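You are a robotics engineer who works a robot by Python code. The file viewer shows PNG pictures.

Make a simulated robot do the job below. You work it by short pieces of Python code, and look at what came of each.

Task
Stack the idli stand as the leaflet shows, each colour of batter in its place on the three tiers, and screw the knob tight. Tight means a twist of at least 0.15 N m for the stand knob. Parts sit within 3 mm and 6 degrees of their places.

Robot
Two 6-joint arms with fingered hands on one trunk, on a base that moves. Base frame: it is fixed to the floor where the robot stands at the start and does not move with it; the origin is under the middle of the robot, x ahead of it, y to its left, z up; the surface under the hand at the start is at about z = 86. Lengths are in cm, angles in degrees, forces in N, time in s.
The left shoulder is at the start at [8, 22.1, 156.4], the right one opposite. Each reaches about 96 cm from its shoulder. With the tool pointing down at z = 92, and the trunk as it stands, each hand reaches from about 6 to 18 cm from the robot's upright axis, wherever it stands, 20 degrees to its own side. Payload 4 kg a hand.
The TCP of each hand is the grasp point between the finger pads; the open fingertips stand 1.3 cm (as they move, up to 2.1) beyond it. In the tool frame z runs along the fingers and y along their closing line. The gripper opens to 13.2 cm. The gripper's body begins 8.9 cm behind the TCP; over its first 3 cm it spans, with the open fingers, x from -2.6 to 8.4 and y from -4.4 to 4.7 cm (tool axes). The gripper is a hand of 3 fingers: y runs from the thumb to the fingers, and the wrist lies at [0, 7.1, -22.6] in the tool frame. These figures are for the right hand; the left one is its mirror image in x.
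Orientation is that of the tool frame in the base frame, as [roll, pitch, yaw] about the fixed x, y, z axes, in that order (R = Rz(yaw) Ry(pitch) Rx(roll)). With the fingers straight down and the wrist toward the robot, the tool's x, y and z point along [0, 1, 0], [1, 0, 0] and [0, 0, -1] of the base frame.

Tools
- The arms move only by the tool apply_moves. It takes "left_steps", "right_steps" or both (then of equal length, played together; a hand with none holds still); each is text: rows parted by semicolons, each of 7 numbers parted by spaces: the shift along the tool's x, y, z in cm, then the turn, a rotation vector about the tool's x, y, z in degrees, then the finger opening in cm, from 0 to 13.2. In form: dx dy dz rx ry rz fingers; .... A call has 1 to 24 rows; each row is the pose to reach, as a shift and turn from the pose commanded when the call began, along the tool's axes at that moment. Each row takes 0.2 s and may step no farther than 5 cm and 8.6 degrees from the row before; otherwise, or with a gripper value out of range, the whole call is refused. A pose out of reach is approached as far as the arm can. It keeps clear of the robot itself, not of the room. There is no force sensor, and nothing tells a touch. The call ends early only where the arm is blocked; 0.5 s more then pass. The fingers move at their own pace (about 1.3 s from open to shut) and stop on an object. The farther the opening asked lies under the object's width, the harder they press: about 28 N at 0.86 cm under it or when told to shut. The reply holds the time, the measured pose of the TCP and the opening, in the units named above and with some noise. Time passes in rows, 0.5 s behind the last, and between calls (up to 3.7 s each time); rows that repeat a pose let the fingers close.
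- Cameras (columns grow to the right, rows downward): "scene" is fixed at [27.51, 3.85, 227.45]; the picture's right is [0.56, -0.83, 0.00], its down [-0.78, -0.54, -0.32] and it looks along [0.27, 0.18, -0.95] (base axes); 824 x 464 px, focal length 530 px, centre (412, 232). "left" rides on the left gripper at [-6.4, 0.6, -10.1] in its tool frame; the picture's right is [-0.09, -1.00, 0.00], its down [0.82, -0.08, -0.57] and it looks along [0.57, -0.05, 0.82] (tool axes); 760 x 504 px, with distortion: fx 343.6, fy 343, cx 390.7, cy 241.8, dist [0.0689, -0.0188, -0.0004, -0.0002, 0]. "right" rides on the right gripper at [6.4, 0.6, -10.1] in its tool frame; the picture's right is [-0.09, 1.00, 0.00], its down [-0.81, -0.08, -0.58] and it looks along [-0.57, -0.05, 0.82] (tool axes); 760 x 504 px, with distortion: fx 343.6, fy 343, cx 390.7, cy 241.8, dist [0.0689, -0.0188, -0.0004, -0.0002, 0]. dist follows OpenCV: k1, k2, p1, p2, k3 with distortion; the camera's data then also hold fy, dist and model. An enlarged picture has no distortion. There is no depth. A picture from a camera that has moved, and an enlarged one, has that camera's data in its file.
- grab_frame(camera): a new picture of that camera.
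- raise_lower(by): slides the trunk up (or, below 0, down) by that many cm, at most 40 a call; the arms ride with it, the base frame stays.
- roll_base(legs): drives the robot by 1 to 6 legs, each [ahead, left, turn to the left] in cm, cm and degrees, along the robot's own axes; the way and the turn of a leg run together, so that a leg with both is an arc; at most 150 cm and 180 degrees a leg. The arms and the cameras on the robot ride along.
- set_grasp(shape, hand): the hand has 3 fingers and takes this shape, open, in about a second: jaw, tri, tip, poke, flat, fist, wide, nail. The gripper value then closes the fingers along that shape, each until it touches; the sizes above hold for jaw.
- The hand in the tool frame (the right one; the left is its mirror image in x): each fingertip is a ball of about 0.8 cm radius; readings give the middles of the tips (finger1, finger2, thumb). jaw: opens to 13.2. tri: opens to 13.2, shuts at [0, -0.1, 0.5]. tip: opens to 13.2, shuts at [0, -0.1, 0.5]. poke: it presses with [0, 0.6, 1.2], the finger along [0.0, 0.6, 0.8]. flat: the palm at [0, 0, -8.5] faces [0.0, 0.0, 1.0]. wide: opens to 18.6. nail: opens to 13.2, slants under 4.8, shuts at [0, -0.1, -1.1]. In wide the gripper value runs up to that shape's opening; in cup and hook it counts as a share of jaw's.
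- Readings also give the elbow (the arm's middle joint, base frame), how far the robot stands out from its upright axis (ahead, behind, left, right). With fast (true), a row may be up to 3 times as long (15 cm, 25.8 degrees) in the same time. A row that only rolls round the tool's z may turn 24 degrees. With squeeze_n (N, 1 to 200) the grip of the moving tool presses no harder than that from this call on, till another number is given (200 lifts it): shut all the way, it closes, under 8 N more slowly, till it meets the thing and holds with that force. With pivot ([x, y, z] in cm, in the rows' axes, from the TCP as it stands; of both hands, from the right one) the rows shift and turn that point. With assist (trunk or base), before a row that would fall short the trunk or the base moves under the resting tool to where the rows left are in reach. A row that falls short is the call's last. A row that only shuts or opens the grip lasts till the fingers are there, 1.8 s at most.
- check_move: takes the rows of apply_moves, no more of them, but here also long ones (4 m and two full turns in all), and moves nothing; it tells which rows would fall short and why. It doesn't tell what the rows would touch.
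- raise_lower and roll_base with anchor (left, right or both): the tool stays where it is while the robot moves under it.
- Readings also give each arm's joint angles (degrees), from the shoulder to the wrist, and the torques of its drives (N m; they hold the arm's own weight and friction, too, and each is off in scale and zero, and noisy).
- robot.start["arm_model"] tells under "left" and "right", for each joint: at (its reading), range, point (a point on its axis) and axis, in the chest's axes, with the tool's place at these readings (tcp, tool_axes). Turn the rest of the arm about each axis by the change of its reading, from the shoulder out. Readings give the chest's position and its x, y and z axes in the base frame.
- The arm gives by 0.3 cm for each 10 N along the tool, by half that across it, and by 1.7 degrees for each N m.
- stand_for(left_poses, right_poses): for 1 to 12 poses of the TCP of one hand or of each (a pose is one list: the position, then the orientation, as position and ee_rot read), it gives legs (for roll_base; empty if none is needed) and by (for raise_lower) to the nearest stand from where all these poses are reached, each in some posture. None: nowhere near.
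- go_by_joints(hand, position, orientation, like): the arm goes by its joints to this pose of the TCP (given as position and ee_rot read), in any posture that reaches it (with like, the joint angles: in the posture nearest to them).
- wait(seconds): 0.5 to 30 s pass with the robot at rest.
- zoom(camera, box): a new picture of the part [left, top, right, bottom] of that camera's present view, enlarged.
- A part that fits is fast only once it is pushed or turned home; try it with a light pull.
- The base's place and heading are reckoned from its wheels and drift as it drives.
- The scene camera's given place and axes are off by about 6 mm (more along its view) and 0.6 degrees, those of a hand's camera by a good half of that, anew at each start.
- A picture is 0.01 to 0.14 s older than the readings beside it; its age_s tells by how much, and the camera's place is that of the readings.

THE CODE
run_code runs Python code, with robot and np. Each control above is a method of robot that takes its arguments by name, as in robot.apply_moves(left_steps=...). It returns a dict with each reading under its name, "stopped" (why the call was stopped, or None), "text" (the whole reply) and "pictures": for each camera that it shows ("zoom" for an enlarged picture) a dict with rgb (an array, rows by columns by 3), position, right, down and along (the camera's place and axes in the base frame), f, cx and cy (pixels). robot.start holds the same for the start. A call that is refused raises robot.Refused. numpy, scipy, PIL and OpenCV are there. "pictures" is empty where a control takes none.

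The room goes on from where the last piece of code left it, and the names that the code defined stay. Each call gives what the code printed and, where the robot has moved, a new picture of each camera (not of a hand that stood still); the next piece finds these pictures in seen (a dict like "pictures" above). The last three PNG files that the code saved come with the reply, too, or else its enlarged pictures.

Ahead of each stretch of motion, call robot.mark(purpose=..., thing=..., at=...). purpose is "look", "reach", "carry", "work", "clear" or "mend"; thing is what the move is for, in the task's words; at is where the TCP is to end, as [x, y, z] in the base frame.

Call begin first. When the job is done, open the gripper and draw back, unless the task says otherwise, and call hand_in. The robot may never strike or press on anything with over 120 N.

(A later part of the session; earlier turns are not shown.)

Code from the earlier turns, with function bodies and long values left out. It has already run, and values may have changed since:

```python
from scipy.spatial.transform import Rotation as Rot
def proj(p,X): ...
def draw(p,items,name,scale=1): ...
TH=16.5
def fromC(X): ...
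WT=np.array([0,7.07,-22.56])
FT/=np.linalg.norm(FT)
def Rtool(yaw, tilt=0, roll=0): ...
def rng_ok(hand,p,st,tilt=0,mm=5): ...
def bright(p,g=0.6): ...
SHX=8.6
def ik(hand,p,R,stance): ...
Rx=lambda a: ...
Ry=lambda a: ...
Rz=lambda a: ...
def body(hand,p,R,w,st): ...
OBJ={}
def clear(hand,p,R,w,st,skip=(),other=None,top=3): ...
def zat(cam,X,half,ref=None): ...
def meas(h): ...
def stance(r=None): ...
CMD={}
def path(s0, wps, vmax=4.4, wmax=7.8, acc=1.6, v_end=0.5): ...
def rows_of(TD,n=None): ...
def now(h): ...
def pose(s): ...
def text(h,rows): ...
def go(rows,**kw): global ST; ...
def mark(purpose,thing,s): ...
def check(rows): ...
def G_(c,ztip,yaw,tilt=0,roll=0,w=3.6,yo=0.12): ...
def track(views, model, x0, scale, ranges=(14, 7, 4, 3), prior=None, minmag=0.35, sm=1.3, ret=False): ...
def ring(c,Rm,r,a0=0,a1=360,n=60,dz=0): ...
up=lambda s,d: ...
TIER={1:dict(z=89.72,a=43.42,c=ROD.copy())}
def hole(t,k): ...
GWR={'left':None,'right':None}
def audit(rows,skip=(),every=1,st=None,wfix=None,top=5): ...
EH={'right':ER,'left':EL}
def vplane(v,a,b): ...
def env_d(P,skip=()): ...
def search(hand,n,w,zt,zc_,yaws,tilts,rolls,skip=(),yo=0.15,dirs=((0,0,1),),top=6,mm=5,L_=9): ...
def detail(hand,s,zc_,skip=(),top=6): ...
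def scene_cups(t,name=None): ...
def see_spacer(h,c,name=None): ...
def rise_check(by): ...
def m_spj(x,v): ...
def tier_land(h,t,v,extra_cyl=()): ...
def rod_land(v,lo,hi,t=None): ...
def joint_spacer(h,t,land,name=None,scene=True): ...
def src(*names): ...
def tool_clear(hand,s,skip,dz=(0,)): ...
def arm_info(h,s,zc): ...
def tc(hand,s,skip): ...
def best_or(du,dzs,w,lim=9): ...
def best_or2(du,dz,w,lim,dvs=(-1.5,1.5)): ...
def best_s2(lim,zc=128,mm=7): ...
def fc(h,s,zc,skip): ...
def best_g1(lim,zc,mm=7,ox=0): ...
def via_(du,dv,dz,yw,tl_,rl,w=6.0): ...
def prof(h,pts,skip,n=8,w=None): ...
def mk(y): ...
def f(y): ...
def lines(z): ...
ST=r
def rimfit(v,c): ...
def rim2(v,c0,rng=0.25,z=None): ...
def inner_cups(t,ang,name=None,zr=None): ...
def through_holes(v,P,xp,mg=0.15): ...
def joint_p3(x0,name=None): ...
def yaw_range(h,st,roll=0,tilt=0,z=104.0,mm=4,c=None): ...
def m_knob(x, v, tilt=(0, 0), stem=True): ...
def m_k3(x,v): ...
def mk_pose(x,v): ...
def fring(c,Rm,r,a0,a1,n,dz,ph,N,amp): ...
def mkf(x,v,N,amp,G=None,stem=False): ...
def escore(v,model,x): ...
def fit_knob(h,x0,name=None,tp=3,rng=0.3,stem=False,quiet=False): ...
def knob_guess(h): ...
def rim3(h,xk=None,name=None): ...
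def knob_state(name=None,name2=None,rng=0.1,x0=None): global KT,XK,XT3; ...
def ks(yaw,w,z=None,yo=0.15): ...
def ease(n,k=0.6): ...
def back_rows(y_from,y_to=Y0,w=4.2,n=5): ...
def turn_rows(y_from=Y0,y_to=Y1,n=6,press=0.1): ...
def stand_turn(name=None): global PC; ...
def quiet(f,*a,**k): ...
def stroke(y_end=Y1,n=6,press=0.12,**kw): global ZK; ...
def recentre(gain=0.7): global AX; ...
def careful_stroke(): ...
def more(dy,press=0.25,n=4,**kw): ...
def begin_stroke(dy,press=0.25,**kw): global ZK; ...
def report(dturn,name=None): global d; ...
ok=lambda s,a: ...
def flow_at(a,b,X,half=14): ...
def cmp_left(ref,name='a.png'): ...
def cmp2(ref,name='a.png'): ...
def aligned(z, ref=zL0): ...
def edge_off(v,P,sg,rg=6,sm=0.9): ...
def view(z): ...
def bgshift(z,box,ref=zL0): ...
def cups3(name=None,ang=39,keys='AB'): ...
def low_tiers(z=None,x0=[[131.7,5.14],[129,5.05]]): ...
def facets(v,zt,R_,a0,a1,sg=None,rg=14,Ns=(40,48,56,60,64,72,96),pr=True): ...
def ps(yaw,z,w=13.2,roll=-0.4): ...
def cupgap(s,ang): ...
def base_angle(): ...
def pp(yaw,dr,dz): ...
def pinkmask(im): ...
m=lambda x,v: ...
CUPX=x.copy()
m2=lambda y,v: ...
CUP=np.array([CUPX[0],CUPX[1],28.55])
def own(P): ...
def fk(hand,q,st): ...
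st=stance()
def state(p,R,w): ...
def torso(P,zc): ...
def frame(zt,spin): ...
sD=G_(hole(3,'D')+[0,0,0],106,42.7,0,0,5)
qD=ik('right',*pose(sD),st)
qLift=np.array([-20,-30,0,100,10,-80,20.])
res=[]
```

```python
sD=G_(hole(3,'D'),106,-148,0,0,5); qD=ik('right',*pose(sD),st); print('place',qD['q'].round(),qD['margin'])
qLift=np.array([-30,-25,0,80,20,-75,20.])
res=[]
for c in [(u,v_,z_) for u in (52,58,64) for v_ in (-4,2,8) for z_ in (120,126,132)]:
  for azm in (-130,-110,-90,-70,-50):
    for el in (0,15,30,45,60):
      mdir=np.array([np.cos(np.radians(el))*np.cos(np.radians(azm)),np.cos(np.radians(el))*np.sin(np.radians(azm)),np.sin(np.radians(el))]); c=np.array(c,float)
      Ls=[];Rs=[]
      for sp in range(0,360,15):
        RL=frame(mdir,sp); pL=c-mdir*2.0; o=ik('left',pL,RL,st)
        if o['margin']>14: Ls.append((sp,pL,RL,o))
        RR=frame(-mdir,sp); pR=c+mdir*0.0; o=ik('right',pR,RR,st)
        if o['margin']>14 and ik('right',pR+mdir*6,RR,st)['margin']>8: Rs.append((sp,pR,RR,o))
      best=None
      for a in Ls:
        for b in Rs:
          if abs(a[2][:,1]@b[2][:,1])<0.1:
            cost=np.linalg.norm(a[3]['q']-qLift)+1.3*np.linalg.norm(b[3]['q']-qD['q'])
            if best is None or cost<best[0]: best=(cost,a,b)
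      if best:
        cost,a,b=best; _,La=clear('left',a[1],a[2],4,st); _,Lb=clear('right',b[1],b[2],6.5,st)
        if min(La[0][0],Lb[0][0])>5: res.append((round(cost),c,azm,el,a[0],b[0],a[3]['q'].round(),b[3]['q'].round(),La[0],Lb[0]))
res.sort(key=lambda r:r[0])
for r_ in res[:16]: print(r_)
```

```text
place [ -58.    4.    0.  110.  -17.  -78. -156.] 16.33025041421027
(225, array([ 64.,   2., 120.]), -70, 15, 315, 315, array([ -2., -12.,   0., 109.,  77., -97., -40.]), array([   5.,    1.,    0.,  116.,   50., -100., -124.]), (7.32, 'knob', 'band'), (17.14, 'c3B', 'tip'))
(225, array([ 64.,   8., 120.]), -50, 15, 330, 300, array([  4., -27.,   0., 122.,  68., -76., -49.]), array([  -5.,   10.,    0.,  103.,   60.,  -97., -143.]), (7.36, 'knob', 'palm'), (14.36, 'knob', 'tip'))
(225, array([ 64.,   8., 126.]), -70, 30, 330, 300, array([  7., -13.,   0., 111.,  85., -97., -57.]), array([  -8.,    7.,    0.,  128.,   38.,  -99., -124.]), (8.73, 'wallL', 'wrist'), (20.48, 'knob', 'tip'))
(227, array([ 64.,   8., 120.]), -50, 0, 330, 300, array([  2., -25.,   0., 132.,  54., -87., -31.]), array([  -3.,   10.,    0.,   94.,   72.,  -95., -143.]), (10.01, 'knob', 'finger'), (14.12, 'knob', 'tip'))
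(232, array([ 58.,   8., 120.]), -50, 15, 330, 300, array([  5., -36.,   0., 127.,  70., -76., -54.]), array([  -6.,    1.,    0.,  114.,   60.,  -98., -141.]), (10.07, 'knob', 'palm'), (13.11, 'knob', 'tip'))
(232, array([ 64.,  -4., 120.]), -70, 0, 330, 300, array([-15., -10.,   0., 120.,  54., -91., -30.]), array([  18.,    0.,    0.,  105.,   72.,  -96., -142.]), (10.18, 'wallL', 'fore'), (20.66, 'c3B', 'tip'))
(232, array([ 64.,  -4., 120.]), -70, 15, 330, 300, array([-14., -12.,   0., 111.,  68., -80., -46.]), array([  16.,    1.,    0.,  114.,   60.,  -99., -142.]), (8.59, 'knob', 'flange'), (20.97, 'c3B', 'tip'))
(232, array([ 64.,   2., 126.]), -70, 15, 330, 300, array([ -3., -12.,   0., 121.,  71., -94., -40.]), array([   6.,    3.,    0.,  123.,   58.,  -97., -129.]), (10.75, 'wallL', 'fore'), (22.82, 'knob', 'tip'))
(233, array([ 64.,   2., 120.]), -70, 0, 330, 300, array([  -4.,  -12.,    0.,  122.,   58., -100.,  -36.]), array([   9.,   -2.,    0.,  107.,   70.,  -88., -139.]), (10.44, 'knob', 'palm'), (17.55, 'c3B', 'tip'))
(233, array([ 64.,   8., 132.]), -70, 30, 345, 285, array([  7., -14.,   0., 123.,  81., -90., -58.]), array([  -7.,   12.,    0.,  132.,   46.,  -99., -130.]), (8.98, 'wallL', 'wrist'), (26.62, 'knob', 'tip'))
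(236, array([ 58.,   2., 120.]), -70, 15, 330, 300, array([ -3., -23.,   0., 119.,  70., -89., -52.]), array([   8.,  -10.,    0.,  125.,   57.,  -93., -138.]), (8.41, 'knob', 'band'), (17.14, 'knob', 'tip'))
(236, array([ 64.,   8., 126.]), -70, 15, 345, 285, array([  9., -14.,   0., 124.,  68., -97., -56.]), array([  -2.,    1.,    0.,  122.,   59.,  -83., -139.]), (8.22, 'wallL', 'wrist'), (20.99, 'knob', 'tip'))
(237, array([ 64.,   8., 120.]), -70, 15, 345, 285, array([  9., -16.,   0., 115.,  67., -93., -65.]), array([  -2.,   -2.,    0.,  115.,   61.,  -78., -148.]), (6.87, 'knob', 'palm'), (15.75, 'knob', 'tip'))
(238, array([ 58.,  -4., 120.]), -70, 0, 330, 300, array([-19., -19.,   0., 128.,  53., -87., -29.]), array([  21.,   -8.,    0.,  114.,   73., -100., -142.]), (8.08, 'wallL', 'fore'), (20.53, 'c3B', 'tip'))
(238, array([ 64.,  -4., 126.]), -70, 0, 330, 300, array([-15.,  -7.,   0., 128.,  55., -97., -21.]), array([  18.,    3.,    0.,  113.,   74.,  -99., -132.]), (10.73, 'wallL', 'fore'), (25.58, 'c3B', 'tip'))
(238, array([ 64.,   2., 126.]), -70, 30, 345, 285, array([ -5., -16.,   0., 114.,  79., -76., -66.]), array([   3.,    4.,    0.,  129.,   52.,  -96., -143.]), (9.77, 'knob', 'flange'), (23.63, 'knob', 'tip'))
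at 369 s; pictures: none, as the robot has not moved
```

```python
from scipy.interpolate import PchipInterpolator
def jpath(h,Q,ws,st,vmax=4.3,wmax=7.9,qmax=11,acc=0.28):
    # smooth joint-space path through Q (list of configs) -> time/state samples limited in cm, degrees and joint degrees per row
    Q=np.array(Q,float); s=np.r_[0,np.cumsum(np.linalg.norm(np.diff(Q,axis=0),axis=1))]; f=PchipInterpolator(s,np.c_[Q,ws]); X=f(np.linspace(0,s[-1],400))
    PR=[fk(h,x[:7],st) for x in X]
    ds=np.array([max(np.linalg.norm(b[0]-a[0])/vmax,np.degrees(Rot.from_matrix(a[1].T@b[1]).magnitude())/wmax,np.abs(X[i+1,:7]-X[i,:7]).max()/qmax,1e-6) for i,(a,b) in enumerate(zip(PR[:-1],PR[1:]))])
    V=np.ones(len(X)); V[0]=0.2; V[-1]=0.15
    for i in range(1,len(V)): V[i]=min(V[i],np.sqrt(V[i-1]**2+2*acc*ds[i-1]))
    for i in range(len(V)-2,-1,-1): V[i]=min(V[i],np.sqrt(V[i+1]**2+2*acc*ds[i]))
    T=np.r_[0,np.cumsum(ds/((V[1:]+V[:-1])/2))]; return T,X
def jrows(h,TX,st,n=None):
    T,X=TX; n=int(np.ceil(T[-1])) if n is None else n; Y=np.stack([np.interp(np.linspace(0,T[-1],n+1)[1:],T,X[:,k]) for k in range(8)],1)
    return np.array([state(*fk(h,y[:7],st),y[7]) for y in Y])
def steps(h,rr):
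    P=[pose(now(h))]+[pose(s) for s in rr]
    return round(max(np.linalg.norm(b[0]-a[0]) for a,b in zip(P[:-1],P[1:])),2),round(max(np.degrees(Rot.from_matrix(a[1].T@b[1]).magnitude()) for a,b in zip(P[:-1],P[1:])),2)
qof=lambda h,s,st_=None: ik(h,*pose(s),stance() if st_ is None else st_)['q']
st=stance()
qPark=np.array([18,-44,0,118,20,-92,-10.]); pP,RP=fk('right',qPark,st); P,lab,o=body('right',pP,RP,6.6,st); print('park',state(pP,RP,6.6).round(1),'front',(P[:,0]+P[:,3]).max().round(1),'torso',torso(P[:-4],st[3]).round(1),o['E'].round(),o['W'].round())
qR0=qof('right',now('right')); qv=np.array([-8,2,0,122,28,-92,95.])
TXr=jpath('right',[qR0,qv,qPark],[13.2,10,6.6],st)
DROP=38.5; sG=G_(CUP,28.0,-30,0,0,6.0); sPre=up(sG,DROP+2.0)
qL0=qof('left',now('left')); qPre=qof('left',sPre); print(qL0.round(),qPre.round())
TXl=jpath('left',[qL0,np.array([-18,-36,0,104,-12,-78,-55.]),np.array([-38,-24,0,72,18,-70,5.]),qPre],[9,8,7,6.0],st)
n=int(np.ceil(max(TXr[0][-1],TXl[0][-1]))); rows={'left':jrows('left',TXl,st,n),'right':jrows('right',TXr,st,n)}
audit(rows); print(steps('left',rows['left']),steps('right',rows['right']))
for a,b in zip(rows['left'],rows['right']): print(a.round(),b.round())
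check(rows)
for dz in (0,10,20,30,DROP):
    s2=(st[0],st[1],st[2],st[3]-dz); print(dz,[clear(h,*pose(up(rows[h][-1],-dz)),6.3,s2,top=2)[1] for h in rows])
```

```text
park [ 42.6 -10.6  91.1 -13.2  22.2 -24.3   6.6] front 47.4 torso -3.4 [  8.  -9. 126.] [ 38. -19. 113.]
[ -20.  -37.    0.  131.  -47.  -99. -127.] [-75. -19.   0.  63.  28. -76.  30.]
left 23 rows; joint margin (16.6, 0, array([ -20.,  -37.,    0.,  130.,  -46.,  -98., -124.])) max step 11.0 
    [(2.4, 'wallL', 'fore', 21), (5.54, 'table', 'tip', 13), (6.94, 'tier3', 'bar', 5), (7.65, 'tier2', 'wrist', 16), (7.93, 'tier1', 'finger', 8)]
right 23 rows; joint margin (22.0, 22, array([ 18., -44.,   0., 118.,  20., -92., -10.])) max step 10.0 
    [(4.34, 'table', 'tip', 18), (5.28, 'knob', 'tip', 1), (6.83, 'c3A', 'tip', 0), (6.89, 'c3B', 'tip', 0), (7.47, 'c3C', 'tip', 0)]
(np.float64(3.05), np.float64(7.65)) (np.float64(4.04), np.float64(6.58))
[  40.   35.  101. -129.  -26.   -0.    9.] [ 61.  17. 109. -89.   1.   0.  13.]
[  41.   34.   99. -127.  -22.   -1.    9.] [ 63.  15. 110. -90.   4.   1.  13.]
[  41.   32.   97. -123.  -17.   -3.    9.] [ 66.  13. 111. -90.   7.   1.  12.]
[  41.   30.   95. -119.  -12.   -5.    9.] [ 68.  10. 112. -91.  11.   1.  12.]
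[  42.   28.   93. -113.   -8.   -8.    9.] [ 71.   7. 112. -92.  15.   0.  12.]
[  42.   27.   91. -108.   -4.  -12.    8.] [ 73.   3. 113. -92.  19.  -1.  11.]
[  42.   25.   89. -101.   -2.  -15.    8.] [ 74.  -0. 114. -91.  23.  -3.  11.]
[ 41.  24.  87. -95.  -1. -18.   8.] [ 76.  -4. 114. -89.  27.  -6.  10.]
[ 41.  23.  86. -88.  -1. -21.   8.] [ 77.  -8. 114. -84.  31. -12.  10.]
[ 41.  22.  84. -80.  -1. -23.   8.] [ 77. -11. 112. -77.  33. -18.   9.]
[ 40.  22.  83. -73.  -3. -25.   8.] [ 76. -15. 111. -70.  33. -24.   9.]
[ 39.  21.  81. -66.  -4. -26.   8.] [ 74. -17. 109. -62.  32. -29.   8.]
[ 39.  20.  79. -58.  -6. -27.   8.] [ 72. -19. 106. -55.  30. -32.   8.]
[ 39.  20.  78. -51.  -8. -27.   8.] [ 69. -19. 104. -49.  27. -34.   8.]
[ 39.  19.  76. -44. -10. -26.   8.] [ 65. -19. 101. -43.  25. -35.   7.]
[ 38.  18.  74. -36. -11. -23.   7.] [ 62. -19.  99. -38.  23. -34.   7.]
[ 37.  18.  72. -28. -12. -20.   7.] [ 59. -18.  97. -33.  22. -33.   7.]
[ 36.  17.  71. -21. -11. -16.   7.] [ 55. -16.  95. -29.  21. -31.   7.]
[ 33.  18.  70. -18.  -9. -10.   7.] [ 52. -15.  94. -24.  21. -29.   7.]
[ 30.  18.  69. -21.  -6.  -6.   6.] [ 48. -13.  93. -20.  21. -28.   7.]
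[ 28.  19.  69. -25.  -3.  -3.   6.] [ 46. -12.  92. -17.  21. -26.   7.]
[ 27.  20.  69. -28.  -1.  -1.   6.] [ 44. -11.  91. -14.  22. -25.   7.]
[ 27.  20.  69. -30.   0.   0.   6.] [ 43. -11.  91. -13.  22. -24.   7.]
right hand would fall short: row 18, 19, 20, 21, 22, 23 (row 18: the arm would meet the robot's body; short by 1.5 cm and 2.0 degrees; the last pose is in reach with the trunk moved by -80.0 cm; with assist the robot looks for a place from which the rows are in reach)
left fingertips at the last pose, as now bent (base frame): [[24.4, 24.3, 68.5], [24.9, 26.7, 68.5], [14.2, 28.0, 68.6]]
right fingertips at the last pose, as now bent (base frame): [[50.4, 2.1, 93.7], [50.5, -0.1, 92.8], [36.7, 2.5, 87.6]]
0 [[(2.41, 'wallL', 'fore'), (11.6, 'table', 'wrist')], [(5.46, 'table', 'tip'), (21.54, 'tier3', 'cam')]]
10 [[(2.41, 'wallL', 'fore'), (10.77, 'table', 'wrist')], [(1.72, 'table', 'tip'), (21.38, 'tier2', 'cam')]]
20 [[(2.41, 'wallL', 'fore'), (10.77, 'table', 'wrist')], [(1.72, 'table', 'tip'), (22.21, 'tier1', 'cam')]]
30 [[(2.41, 'wallL', 'fore'), (10.77, 'table', 'wrist')], [(1.72, 'table', 'tip'), (25.54, 'base', 'cam')]]
38.5 [[(2.41, 'wallL', 'fore'), (10.77, 'table', 'wrist')], [(1.72, 'table', 'tip'), (22.71, 'leaflet', 'tip')]]
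at 369 s; pictures: scene
```

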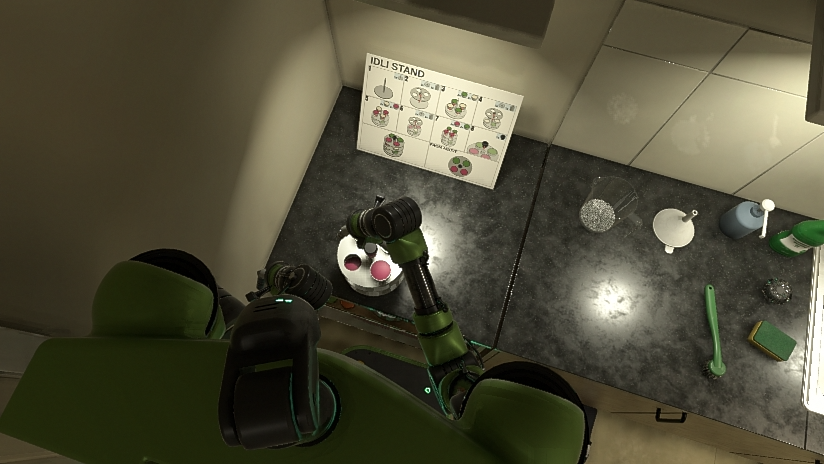

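```python
DROP=37.6; sG=G_(CUP,28.0,-32,0,0,6.0); sPre=up(sG,DROP+1.5); qPre=qof('left',sPre)
TXl=jpath('left',[qL0,np.array([-18,-38,0,103,-12,-80,-55.]),np.array([-40,-25,0,70,16,-72,3.]),qPre],[9,8,7,6.0],st)
sPark=np.array([36,-15,91,-22,0,-13,6.6])
TDr=path(now('right'),[(np.array([57,6,110.5,-78,0,-2,11]),3.0,6),(np.array([42,-13,101,-42,0,-12,8]),3.0,8),(sPark,3.0,0)])
n=int(np.ceil(max(TDr[0][-1],TXl[0][-1]))); rows={'left':jrows('left',TXl,st,n),'right':rows_of(TDr,n)}
audit(rows); print(steps('left',rows['left']),steps('right',rows['right'])); print(qof('right',sPark).round(),ik('right',*pose(sPark),st)['E'].round())
check(rows)
for dz in (0,10,20,30,DROP):
    s2=(st[0],st[1],st[2],st[3]-dz); print(dz,[clear(h,*pose(up(rows[h][-1],-dz)),6.3,s2,top=2)[1] for h in rows])
```

```text
left 22 rows; joint margin (16.5, 0, array([ -20.,  -37.,    0.,  130.,  -46.,  -98., -124.])) max step 11.0 
    [(2.9, 'wallL', 'fore', 17), (7.78, 'table', 'tip', 5), (7.93, 'otherarm', 'wrist', 0), (8.47, 'tier3', 'bar', 4), (9.69, 'tier2', 'bar', 6)]
right 22 rows; joint margin (-0.3, 13, array([ -15.,  -30.,    0.,  135.,   30., -115.,   76.])) max step 8.0 
    [(3.24, 'knob', 'tip', 2), (5.45, 'rod', 'tip', 2), (6.6, 'c3C', 'tip', 6), (6.78, 'hub3', 'tip', 2), (6.78, 'tier3', 'tip', 2)]
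(np.float64(3.08), np.float64(7.59)) (np.float64(2.37), np.float64(4.05))
[  -2.  -46.    0.  122.   11. -100.   23.] [  5. -17. 127.]
every row is in reach
left fingertips at the last pose, as now bent (base frame): [[24.3, 24.2, 67.1], [24.9, 26.5, 67.1], [14.3, 28.2, 67.2]]
right fingertips at the last pose, as now bent (base frame): [[45.7, -4.1, 91.9], [45.5, -6.5, 91.9], [31.2, -3.9, 88.6]]
0 [[(3.94, 'wallL', 'fore'), (11.34, 'table', 'wrist')], [(9.48, 'table', 'tip'), (23.71, 'tier3', 'cam')]]
10 [[(3.94, 'wallL', 'fore'), (10.89, 'table', 'wrist')], [(7.97, 'table', 'finger'), (23.67, 'tier1', 'cam')]]
20 [[(3.94, 'wallL', 'fore'), (10.89, 'table', 'wrist')], [(7.97, 'table', 'finger'), (24.83, 'base', 'cam')]]
30 [[(3.94, 'wallL', 'fore'), (10.89, 'table', 'wrist')], [(5.72, 'table', 'wrist'), (25.93, 'tier1', 'wrist')]]
37.6 [[(3.94, 'wallL', 'fore'), (10.89, 'table', 'wrist')], [(5.72, 'table', 'wrist'), (27.65, 'base', 'wrist')]]
at 369 s; pictures: scene
```

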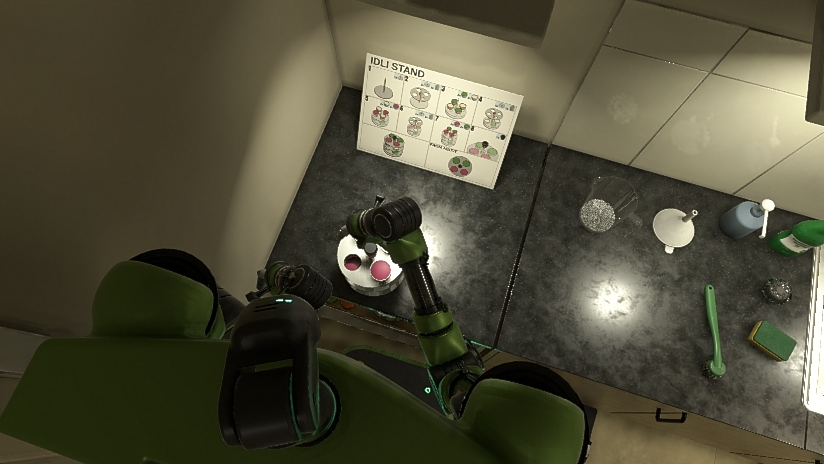

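```python
TDr=path(now('right'),[(np.array([57,6,111,-78,0,-6,11]),3.0,6),(np.array([44,-13,100,-42,0,-22,8]),3.0,8),(sPark,3.0,0)])
rows['right']=rows_of(TDr,n); audit(rows); print(steps('right',rows['right']))
mark('mend','pink batter cup',sPre); r=go(rows)
print(ST['left_joint angles'],ST['right_joint angles'],ST['stands out'],ST['left_elbow'],ST['right_elbow'])
```

```text
left 22 rows; joint margin (16.5, 0, array([ -20.,  -37.,    0.,  130.,  -46.,  -98., -124.])) max step 11.0 
    [(2.9, 'wallL', 'fore', 17), (7.78, 'table', 'tip', 5), (7.89, 'otherarm', 'wrist', 0), (8.47, 'tier3', 'bar', 4), (9.69, 'tier2', 'bar', 6)]
right 22 rows; joint margin (2.6, 9, array([ -28.,  -16.,    0.,  132.,   29., -112.,  104.])) max step 8.0 
    [(3.24, 'knob', 'tip', 2), (5.46, 'rod', 'tip', 2), (6.35, 'c3C', 'tip', 6), (6.78, 'tier3', 'tip', 2), (6.79, 'hub3', 'tip', 2)]
(np.float64(2.37), np.float64(4.21))
left t 374.5 at [26.279 19.987 67.531] [-32.022   0.011  -0.031] err [-0.235 -0.141 -0.039] [-0.007 -0.032 -0.022] grip 5.97 [[-1.21, 3.8, 0.48], [1.14, 3.85, 0.48], [-0.04, -3.92, 0.37]] chest 155.75
right t 374.5 at [ 35.463 -15.316  90.819] [-22.139   0.251 -13.105] err [-0.537 -0.316 -0.181] [ 0.193 -0.192 -0.139] grip 6.64 [[1.25, 4.06, 0.47], [-1.18, 4.14, 0.47], [0.02, -4.24, 0.43]] chest 155.75
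[-74.3, -16.2, 0.0, 56.3, 26.4, -73.9, 26.6] [1.1, -45.6, 0.0, 120.5, 9.8, -99.9, 20.8] [29.0, 29.0, 36.8, 29.4] [16.04, 41.01, 118.93] [9.27, -13.82, 127.03]
at 375 s; pictures: scene, right, left
```

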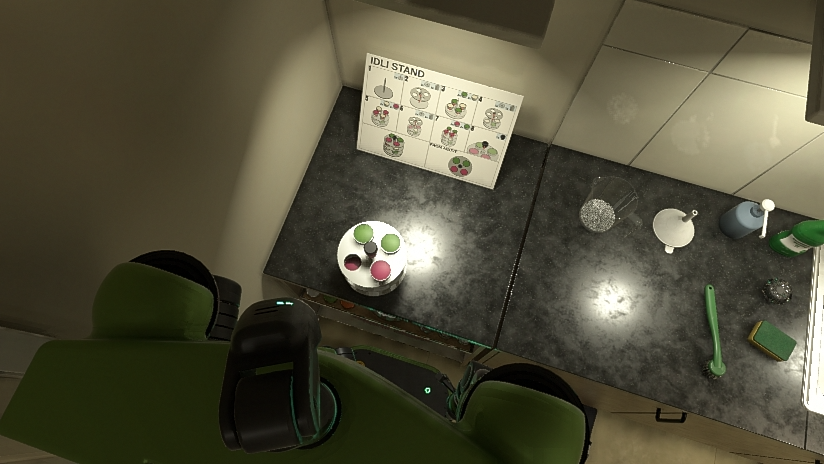

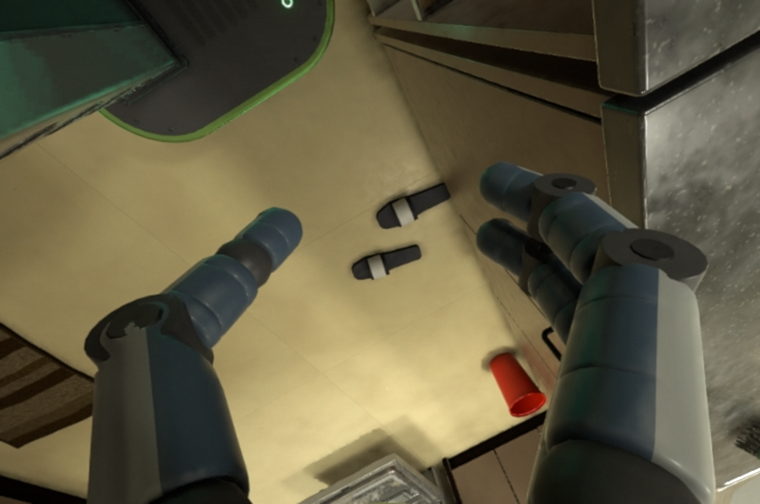

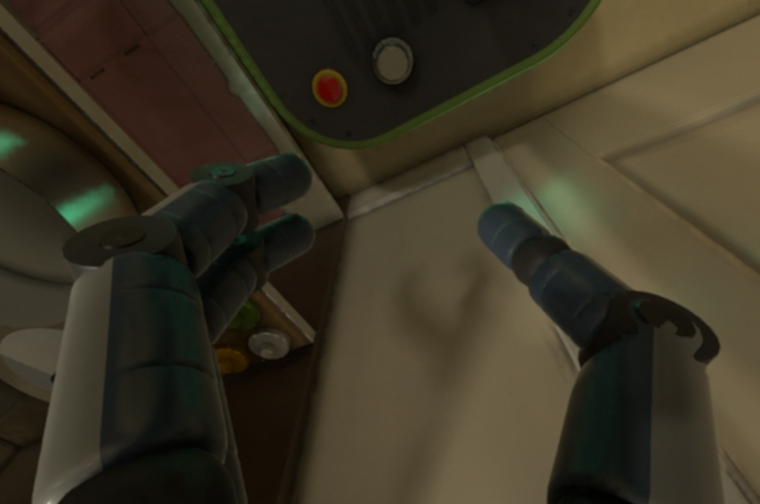

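```python
def fit_down_cup(h,X0,half=42,name=None):
    v=zat(h,X0,half)
    def m(x,v): return [(ring(x[:3],np.eye(3),2.646,n=100),0,1),(ring(x[:3]+[0,0,1.5],np.eye(3),1.865,n=80),0,0.7)]
    best=(-1,None)
    for a in np.arange(-0.6,0.61,0.1):
        for b in np.arange(-0.6,0.61,0.1):
            y=np.array(X0)+[a,b,0]; sc=escore(v,m,y)
            if sc>best[0]: best=(sc,y)
    x,info=track([v],m,best[1],[.1,.1,.3],ranges=(10,6,4,2),minmag=0.3,sm=1.2)
    if name: draw(bright(v,0.55),[(proj(v,c[0])[::2],(255,0,0)) for c in m(x,v)],name,1.4)
    p,R=meas(h); print('cup shoulder',x,'rms',round(info['rms'],2),info['n'],'in tool',(R.T@(x-p)).round(2)); return x
xc=fit_down_cup('left',CUPX,42,'a.png')
res3=inner_cups(3,42.7,'b.png')
```

```text
cup shoulder [26.582 20.399 27.035] rms 0.21 180 in tool [ 0.5   0.02 40.5 ]
scene tier [59.95  17.388 99.68  -0.133  0.002 43.087] rms 0.23 327
A -1 off [ 0.035 -0.112] R 2.533 rms 0.13 118 r 5.249 ang 41.6
B -1 off [0.059 0.087] R 2.534 rms 0.16 123 r 5.27 ang 43.8
C -1 off [ 0.116 -0.131] R 2.534 rms 0.14 123 r 5.298 ang 44.6
at 375 s; pictures: a.png, b.png
```

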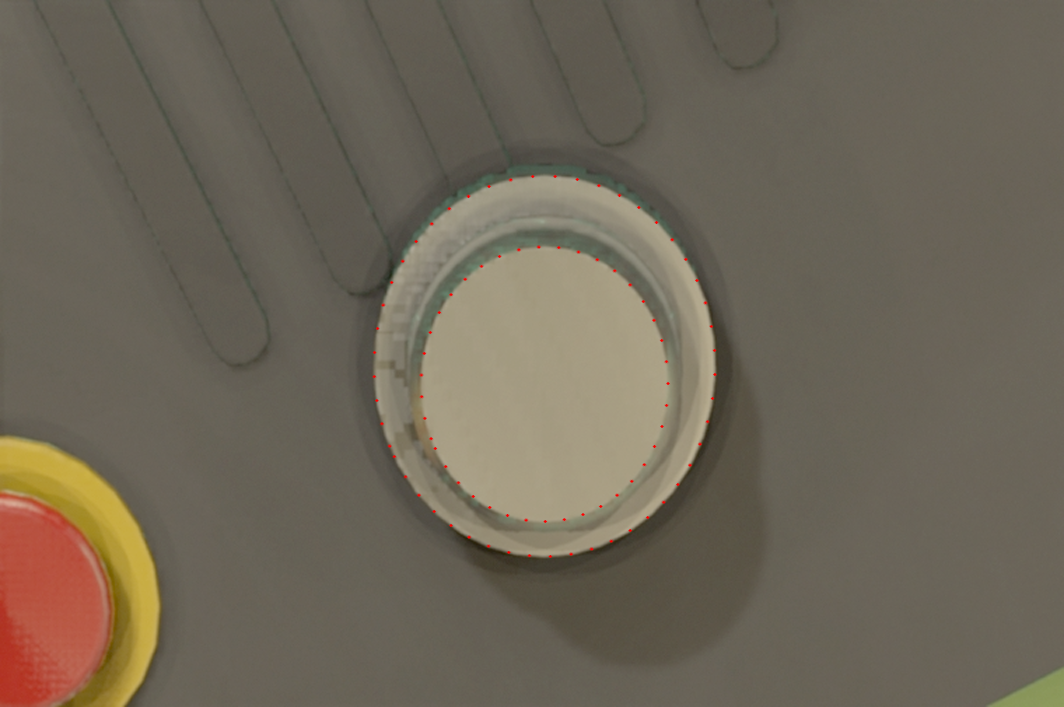

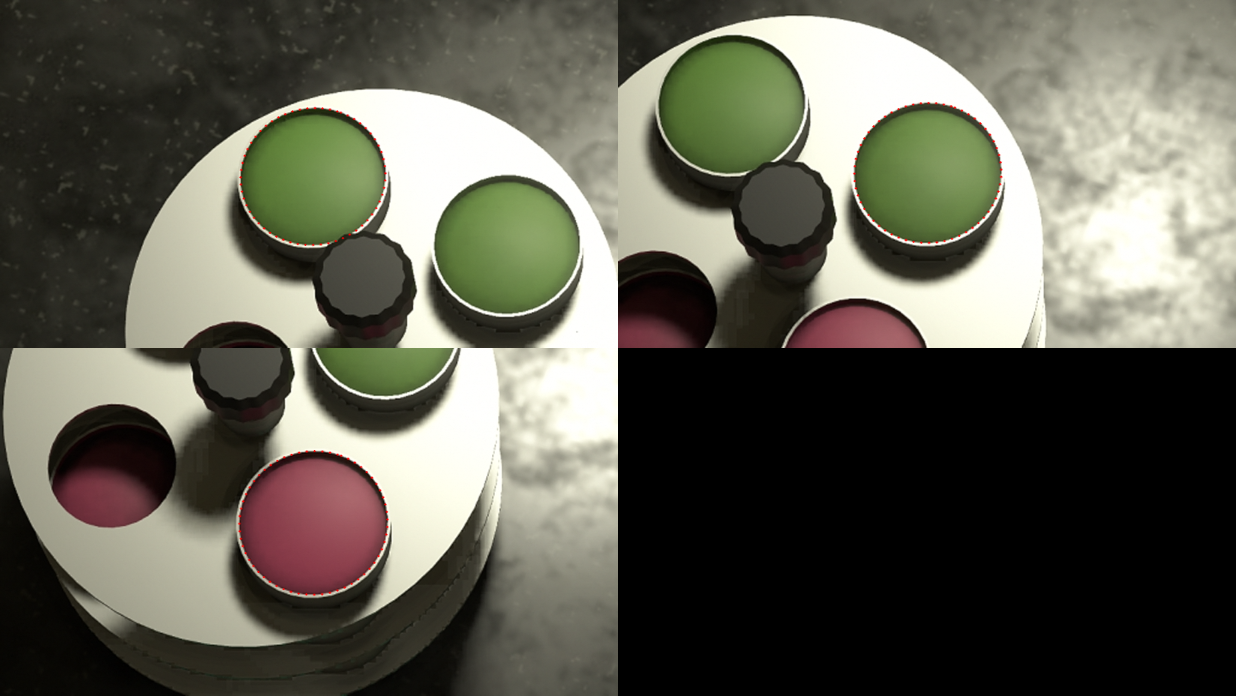

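```python
def trunk(by):
    global ST
    z0={h:ST[h+'_position'][2] for h in CMD}; c0=ST['chest position'][2]
    r=robot.raise_lower(by=by); ST=r
    dz=by if r['stopped'] is None else r['chest position'][2]-c0
    for h in CMD: CMD[h][2]+=dz
    print('t',r['t'],r['stopped'],'chest',r['chest position'],{h:round(r[h+'_position'][2]-z0[h],2) for h in CMD},{h:(meas(h)[0]-CMD[h][:3]).round(2) for h in CMD}); return r
mark('mend','pink batter cup',up(sPre,-DROP)); r=trunk(-DROP)
xc=fit_down_cup('left',xc,110,'a.png'); print(ST['left_joint angles'])
```

```text
t 379.7 None chest [18.41, 11.69, 118.66] {'left': -37.56, 'right': -37.68} {'left': array([-0.22, -0.21,  0.07]), 'right': array([-0.56, -0.33, -0.27])}
cup shoulder [26.884 20.889 26.61 ] rms 1.38 86 in tool [ 1.13 -0.02  3.43]
[-74.4, -15.5, 0.0, 54.8, 26.6, -73.1, 26.3]
at 380 s; pictures: scene, right, left, a.png
```

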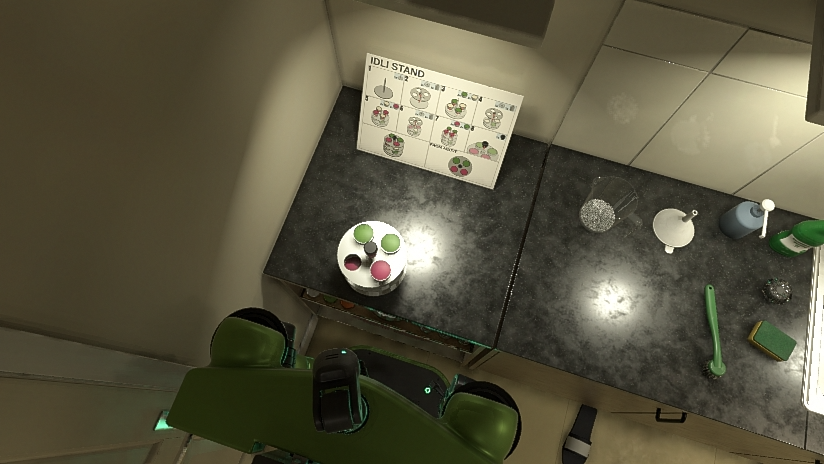

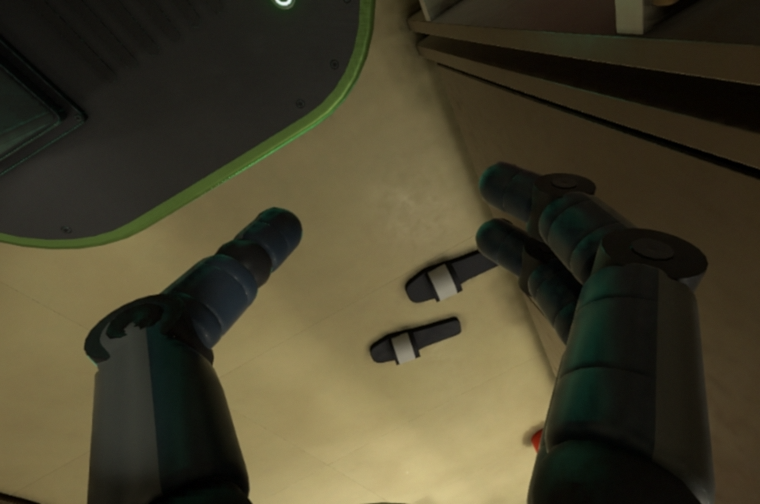

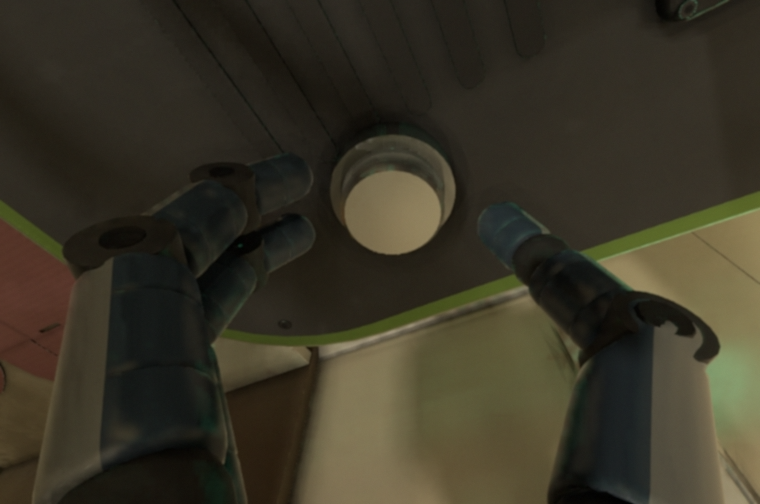

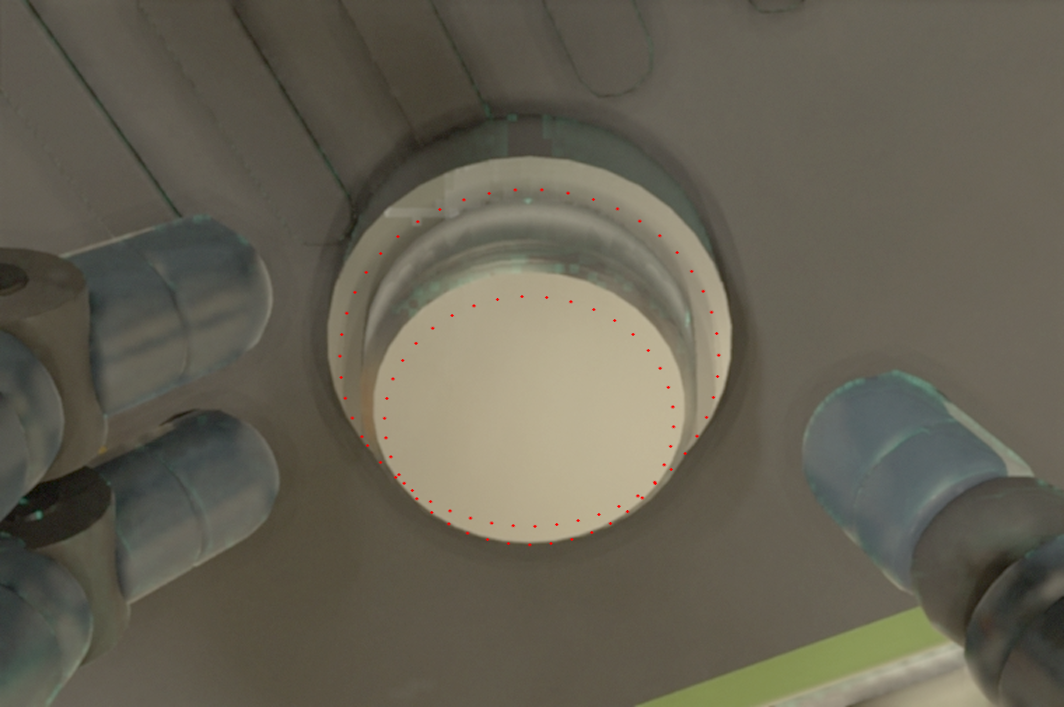

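```python
def fit_down_cup(h,X0,half=110,name=None,rz=1.0,rxy=0.6,Rm=None):
    v=zat(h,X0,half); p,R=meas(h); Rm=np.eye(3) if Rm is None else Rm
    def m(x,v):
        d=Rm.T@(v['position']-x[:3]); az=np.degrees(np.arctan2(d[1],d[0]))
        return [(ring(x[:3],Rm,2.646,az-115,az+115,80),0,1),(ring(x[:3]+Rm[:,2]*x[3],Rm,x[4],n=80),0,1)]
    best=(-1,None)
    for c in np.arange(-rz,rz+.01,0.2):
        for a in np.arange(-rxy,rxy+.01,0.1):
            for b in np.arange(-rxy,rxy+.01,0.1):
                y=np.r_[np.array(X0[:3])+Rm@[a,b,c],1.5,1.865]; sc=escore(v,m,y)
                if sc>best[0]: best=(sc,y)
    x,info=track([v],m,best[1],[.1,.1,.3,.1,.1],ranges=(10,6,4,2),minmag=0.3,sm=1.2,prior=[1,1,1,.2,.1])
    if name: draw(bright(v,0.55),[(proj(v,c[0])[::2],(255,0,0)) for c in m(x,v)],name,1.4)
    print('cup shoulder',x,'rms',round(info['rms'],2),info['n'],'in tool',(R.T@(x[:3]-p)).round(2)); return x
xc=fit_down_cup('left',[26.58,20.3,27.3],110,'a.png')
```

```text
cup shoulder [26.599 20.317 27.321  1.566  1.87 ] rms 0.23 161 in tool [0.49 0.04 2.72]
at 380 s; pictures: a.png
```

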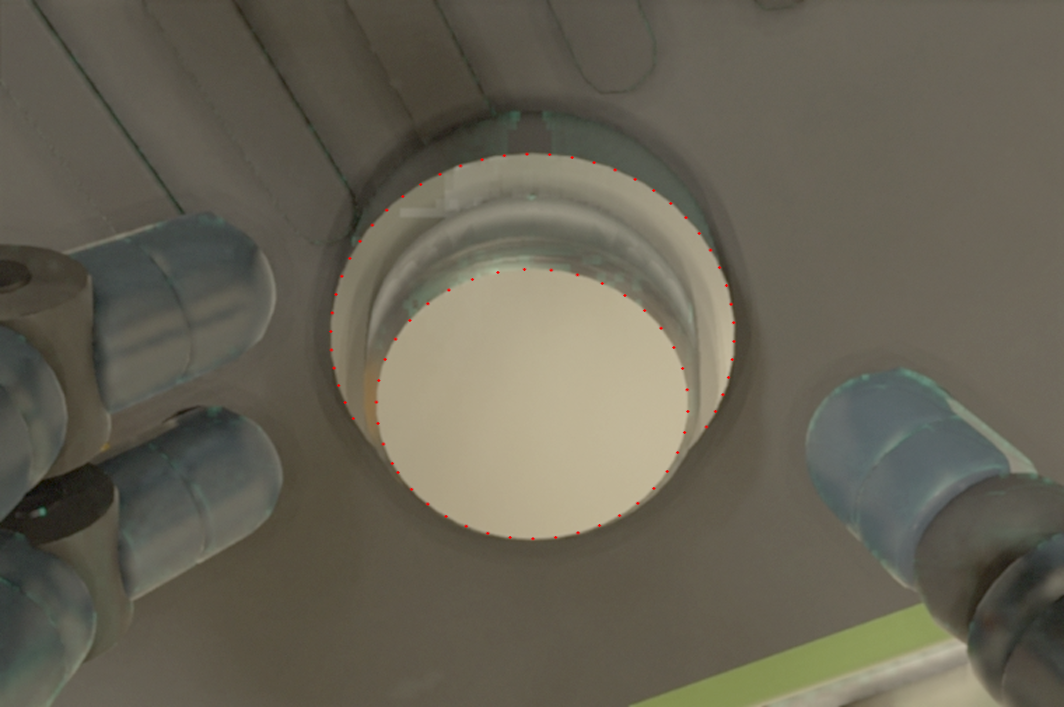

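```python
def shifted(s,d,w=None):
    s=np.array(s,float).copy(); s[:3]+=Rtool(*s[3:6])@np.array(d,float)
    if w is not None: s[6]=w
    return s
s0=now('left')
for dz in (1.4,2.0,2.4,2.7):
    s=shifted(s0,[0.49,-0.08,dz],6.4); print(dz,ik('left',*pose(s),stance())['margin'].round(),robot.check_move(left_steps=text('left',[s]))['text'][:330])
```

```text
1.4 19.0 every row is in reach
left fingertips at the last pose, as now bent (base frame): [[22.9, 25.0, 28.1], [23.5, 27.3, 28.1], [15.8, 28.2, 28.2]]
2.0 16.0 every row is in reach
left fingertips at the last pose, as now bent (base frame): [[22.9, 25.0, 27.5], [23.5, 27.3, 27.5], [15.8, 28.2, 27.6]]
2.4 14.0 every row is in reach
left fingertips at the last pose, as now bent (base frame): [[22.9, 25.0, 27.1], [23.5, 27.3, 27.1], [15.8, 28.2, 27.2]]
2.7 13.0 every row is in reach
left fingertips at the last pose, as now bent (base frame): [[22.9, 25.0, 26.8], [23.5, 27.3, 26.8], [15.8, 28.2, 26.9]]
at 380 s; pictures: scene
```

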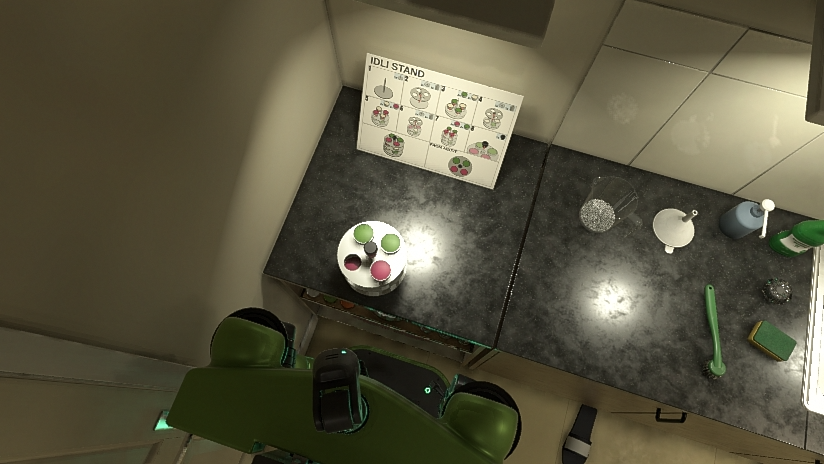

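```python
rr=np.array([shifted(s0,[0.3,-0.05,0.5],6.5),shifted(s0,[0.49,-0.08,1.4],6.5),shifted(s0,[0.49,-0.08,2.3],6.5),shifted(s0,[0.49,-0.08,2.72],6.5),shifted(s0,[0.49,-0.08,2.72],0)])
mark('mend','pink batter cup',rr[-1]); r=go({'left':rr},squeeze_n=12)
xc=fit_down_cup('left',xc,120,'a.png',rz=0.4,rxy=0.3)
```

```text
left t 381.3 at [26.473 20.355 27.484] [-31.927  -0.034  -0.169] err [-0.233 -0.231  0.234] [-0.118 -0.126  0.073] grip 4.79 [[-1.2, 3.19, 0.48], [1.21, 3.23, 0.53], [0.04, -3.26, 0.49]] chest 118.65
Traceback (most recent call last):
  File "code244", line 2, in fit_down_cup
    v=zat(h,X0,half); p,R=meas(h); Rm=np.eye(3) if Rm is None else Rm
  File "code20", line 14, in zat
    return cal(zoom_at(cam,X,half,ref=ref),cam)
               ~~~~~~~^^^^^^^^^^^^^^^^^^^^
  File "code7", line 10, in zoom_at
    u,v=proj(p,X); H,W=p['rgb'].shape[:2]; hw=half*W/H
        ~~~~^^^^^
  File "code5", line 20, in proj
    X=np.atleast_2d(np.asarray(X,float))-np.array(p['position'])
      ~~~~~~~~~~~~~~~~~~~~~~~~~~~~~~~~~~^~~~~~~~~~~~~~~~~~~~~~~~
ValueError: operands could not be broadcast together with shapes (1,5) (3,)
at 381 s; pictures: scene, left
```

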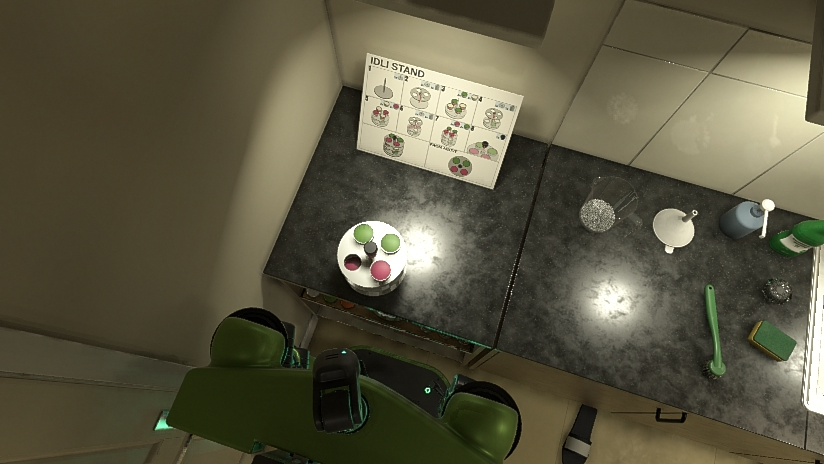

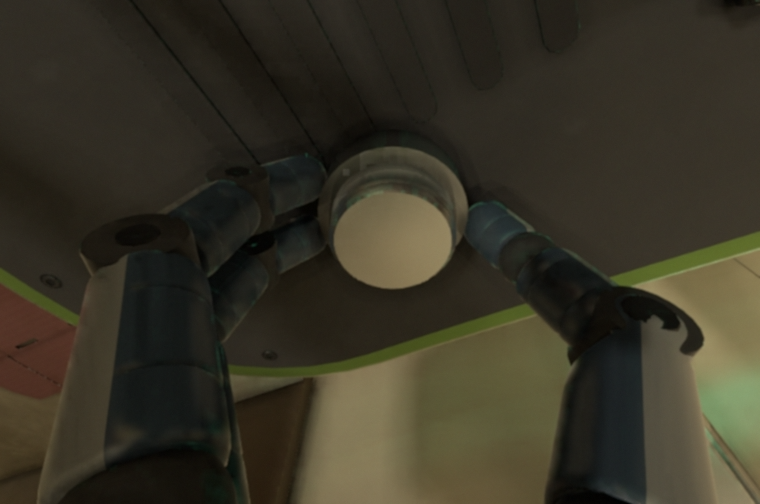

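```python
xc=fit_down_cup('left',xc[:3],120,'a.png',rz=0.4,rxy=0.3)
p,R=meas('left'); CL=R.T@(xc[:3]-p); print(CL)
```

```text
cup shoulder [26.558 20.332 27.39   1.575  1.868] rms 0.21 161 in tool [0.03 0.08 0.09]
[0.026 0.084 0.095]
at 381 s; pictures: a.png
```

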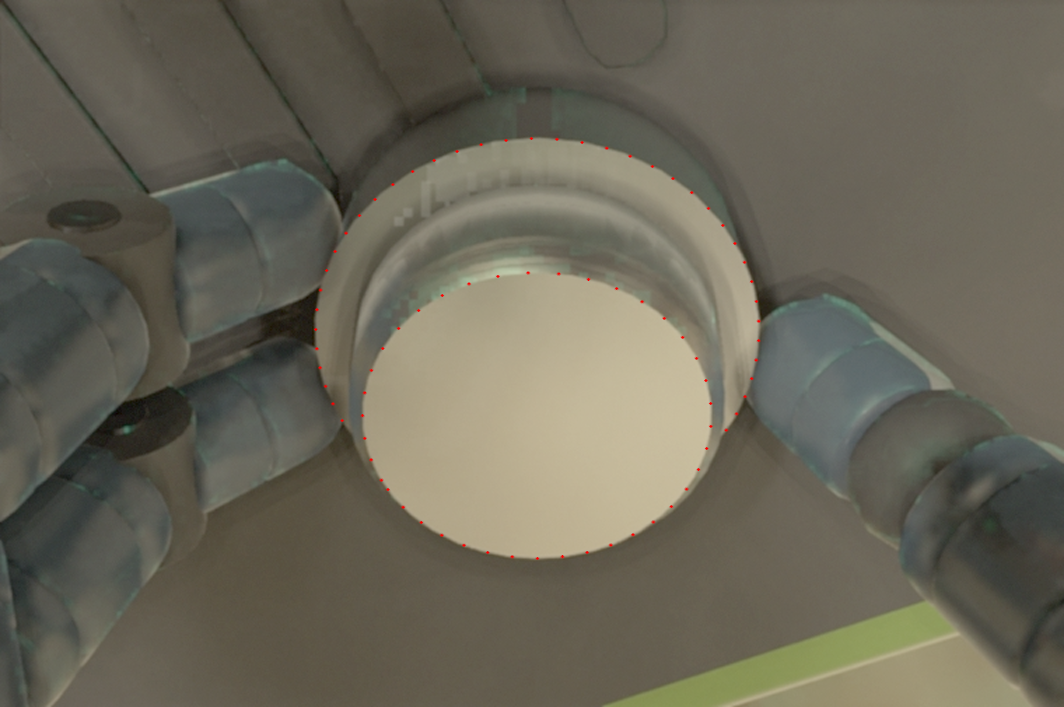

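```python
GWR['left']=4.79
mark('mend','pink batter cup',up(now('left'),DROP)); r=trunk(DROP-0.4)
p,R=meas('left'); xc=fit_down_cup('left',p+R@CL,120,'a.png',rz=0.2,rxy=0.2); print(ST['left_grip_width'],stance())
```

```text
t 386.4 None chest [18.38, 11.79, 155.57] {'left': 37.18, 'right': 37.14} {'left': array([-0.16, -0.16,  0.18]), 'right': array([-0.61, -0.31, -0.27])}
cup shoulder [26.668 20.402 64.522  1.578  1.879] rms 0.53 144 in tool [0.04 0.11 0.11]
4.54 (np.float64(21.01177284677084), np.float64(6.114114967491508), 0.3000000000000007, 155.57)
at 386 s; pictures: scene, right, left, a.png
```

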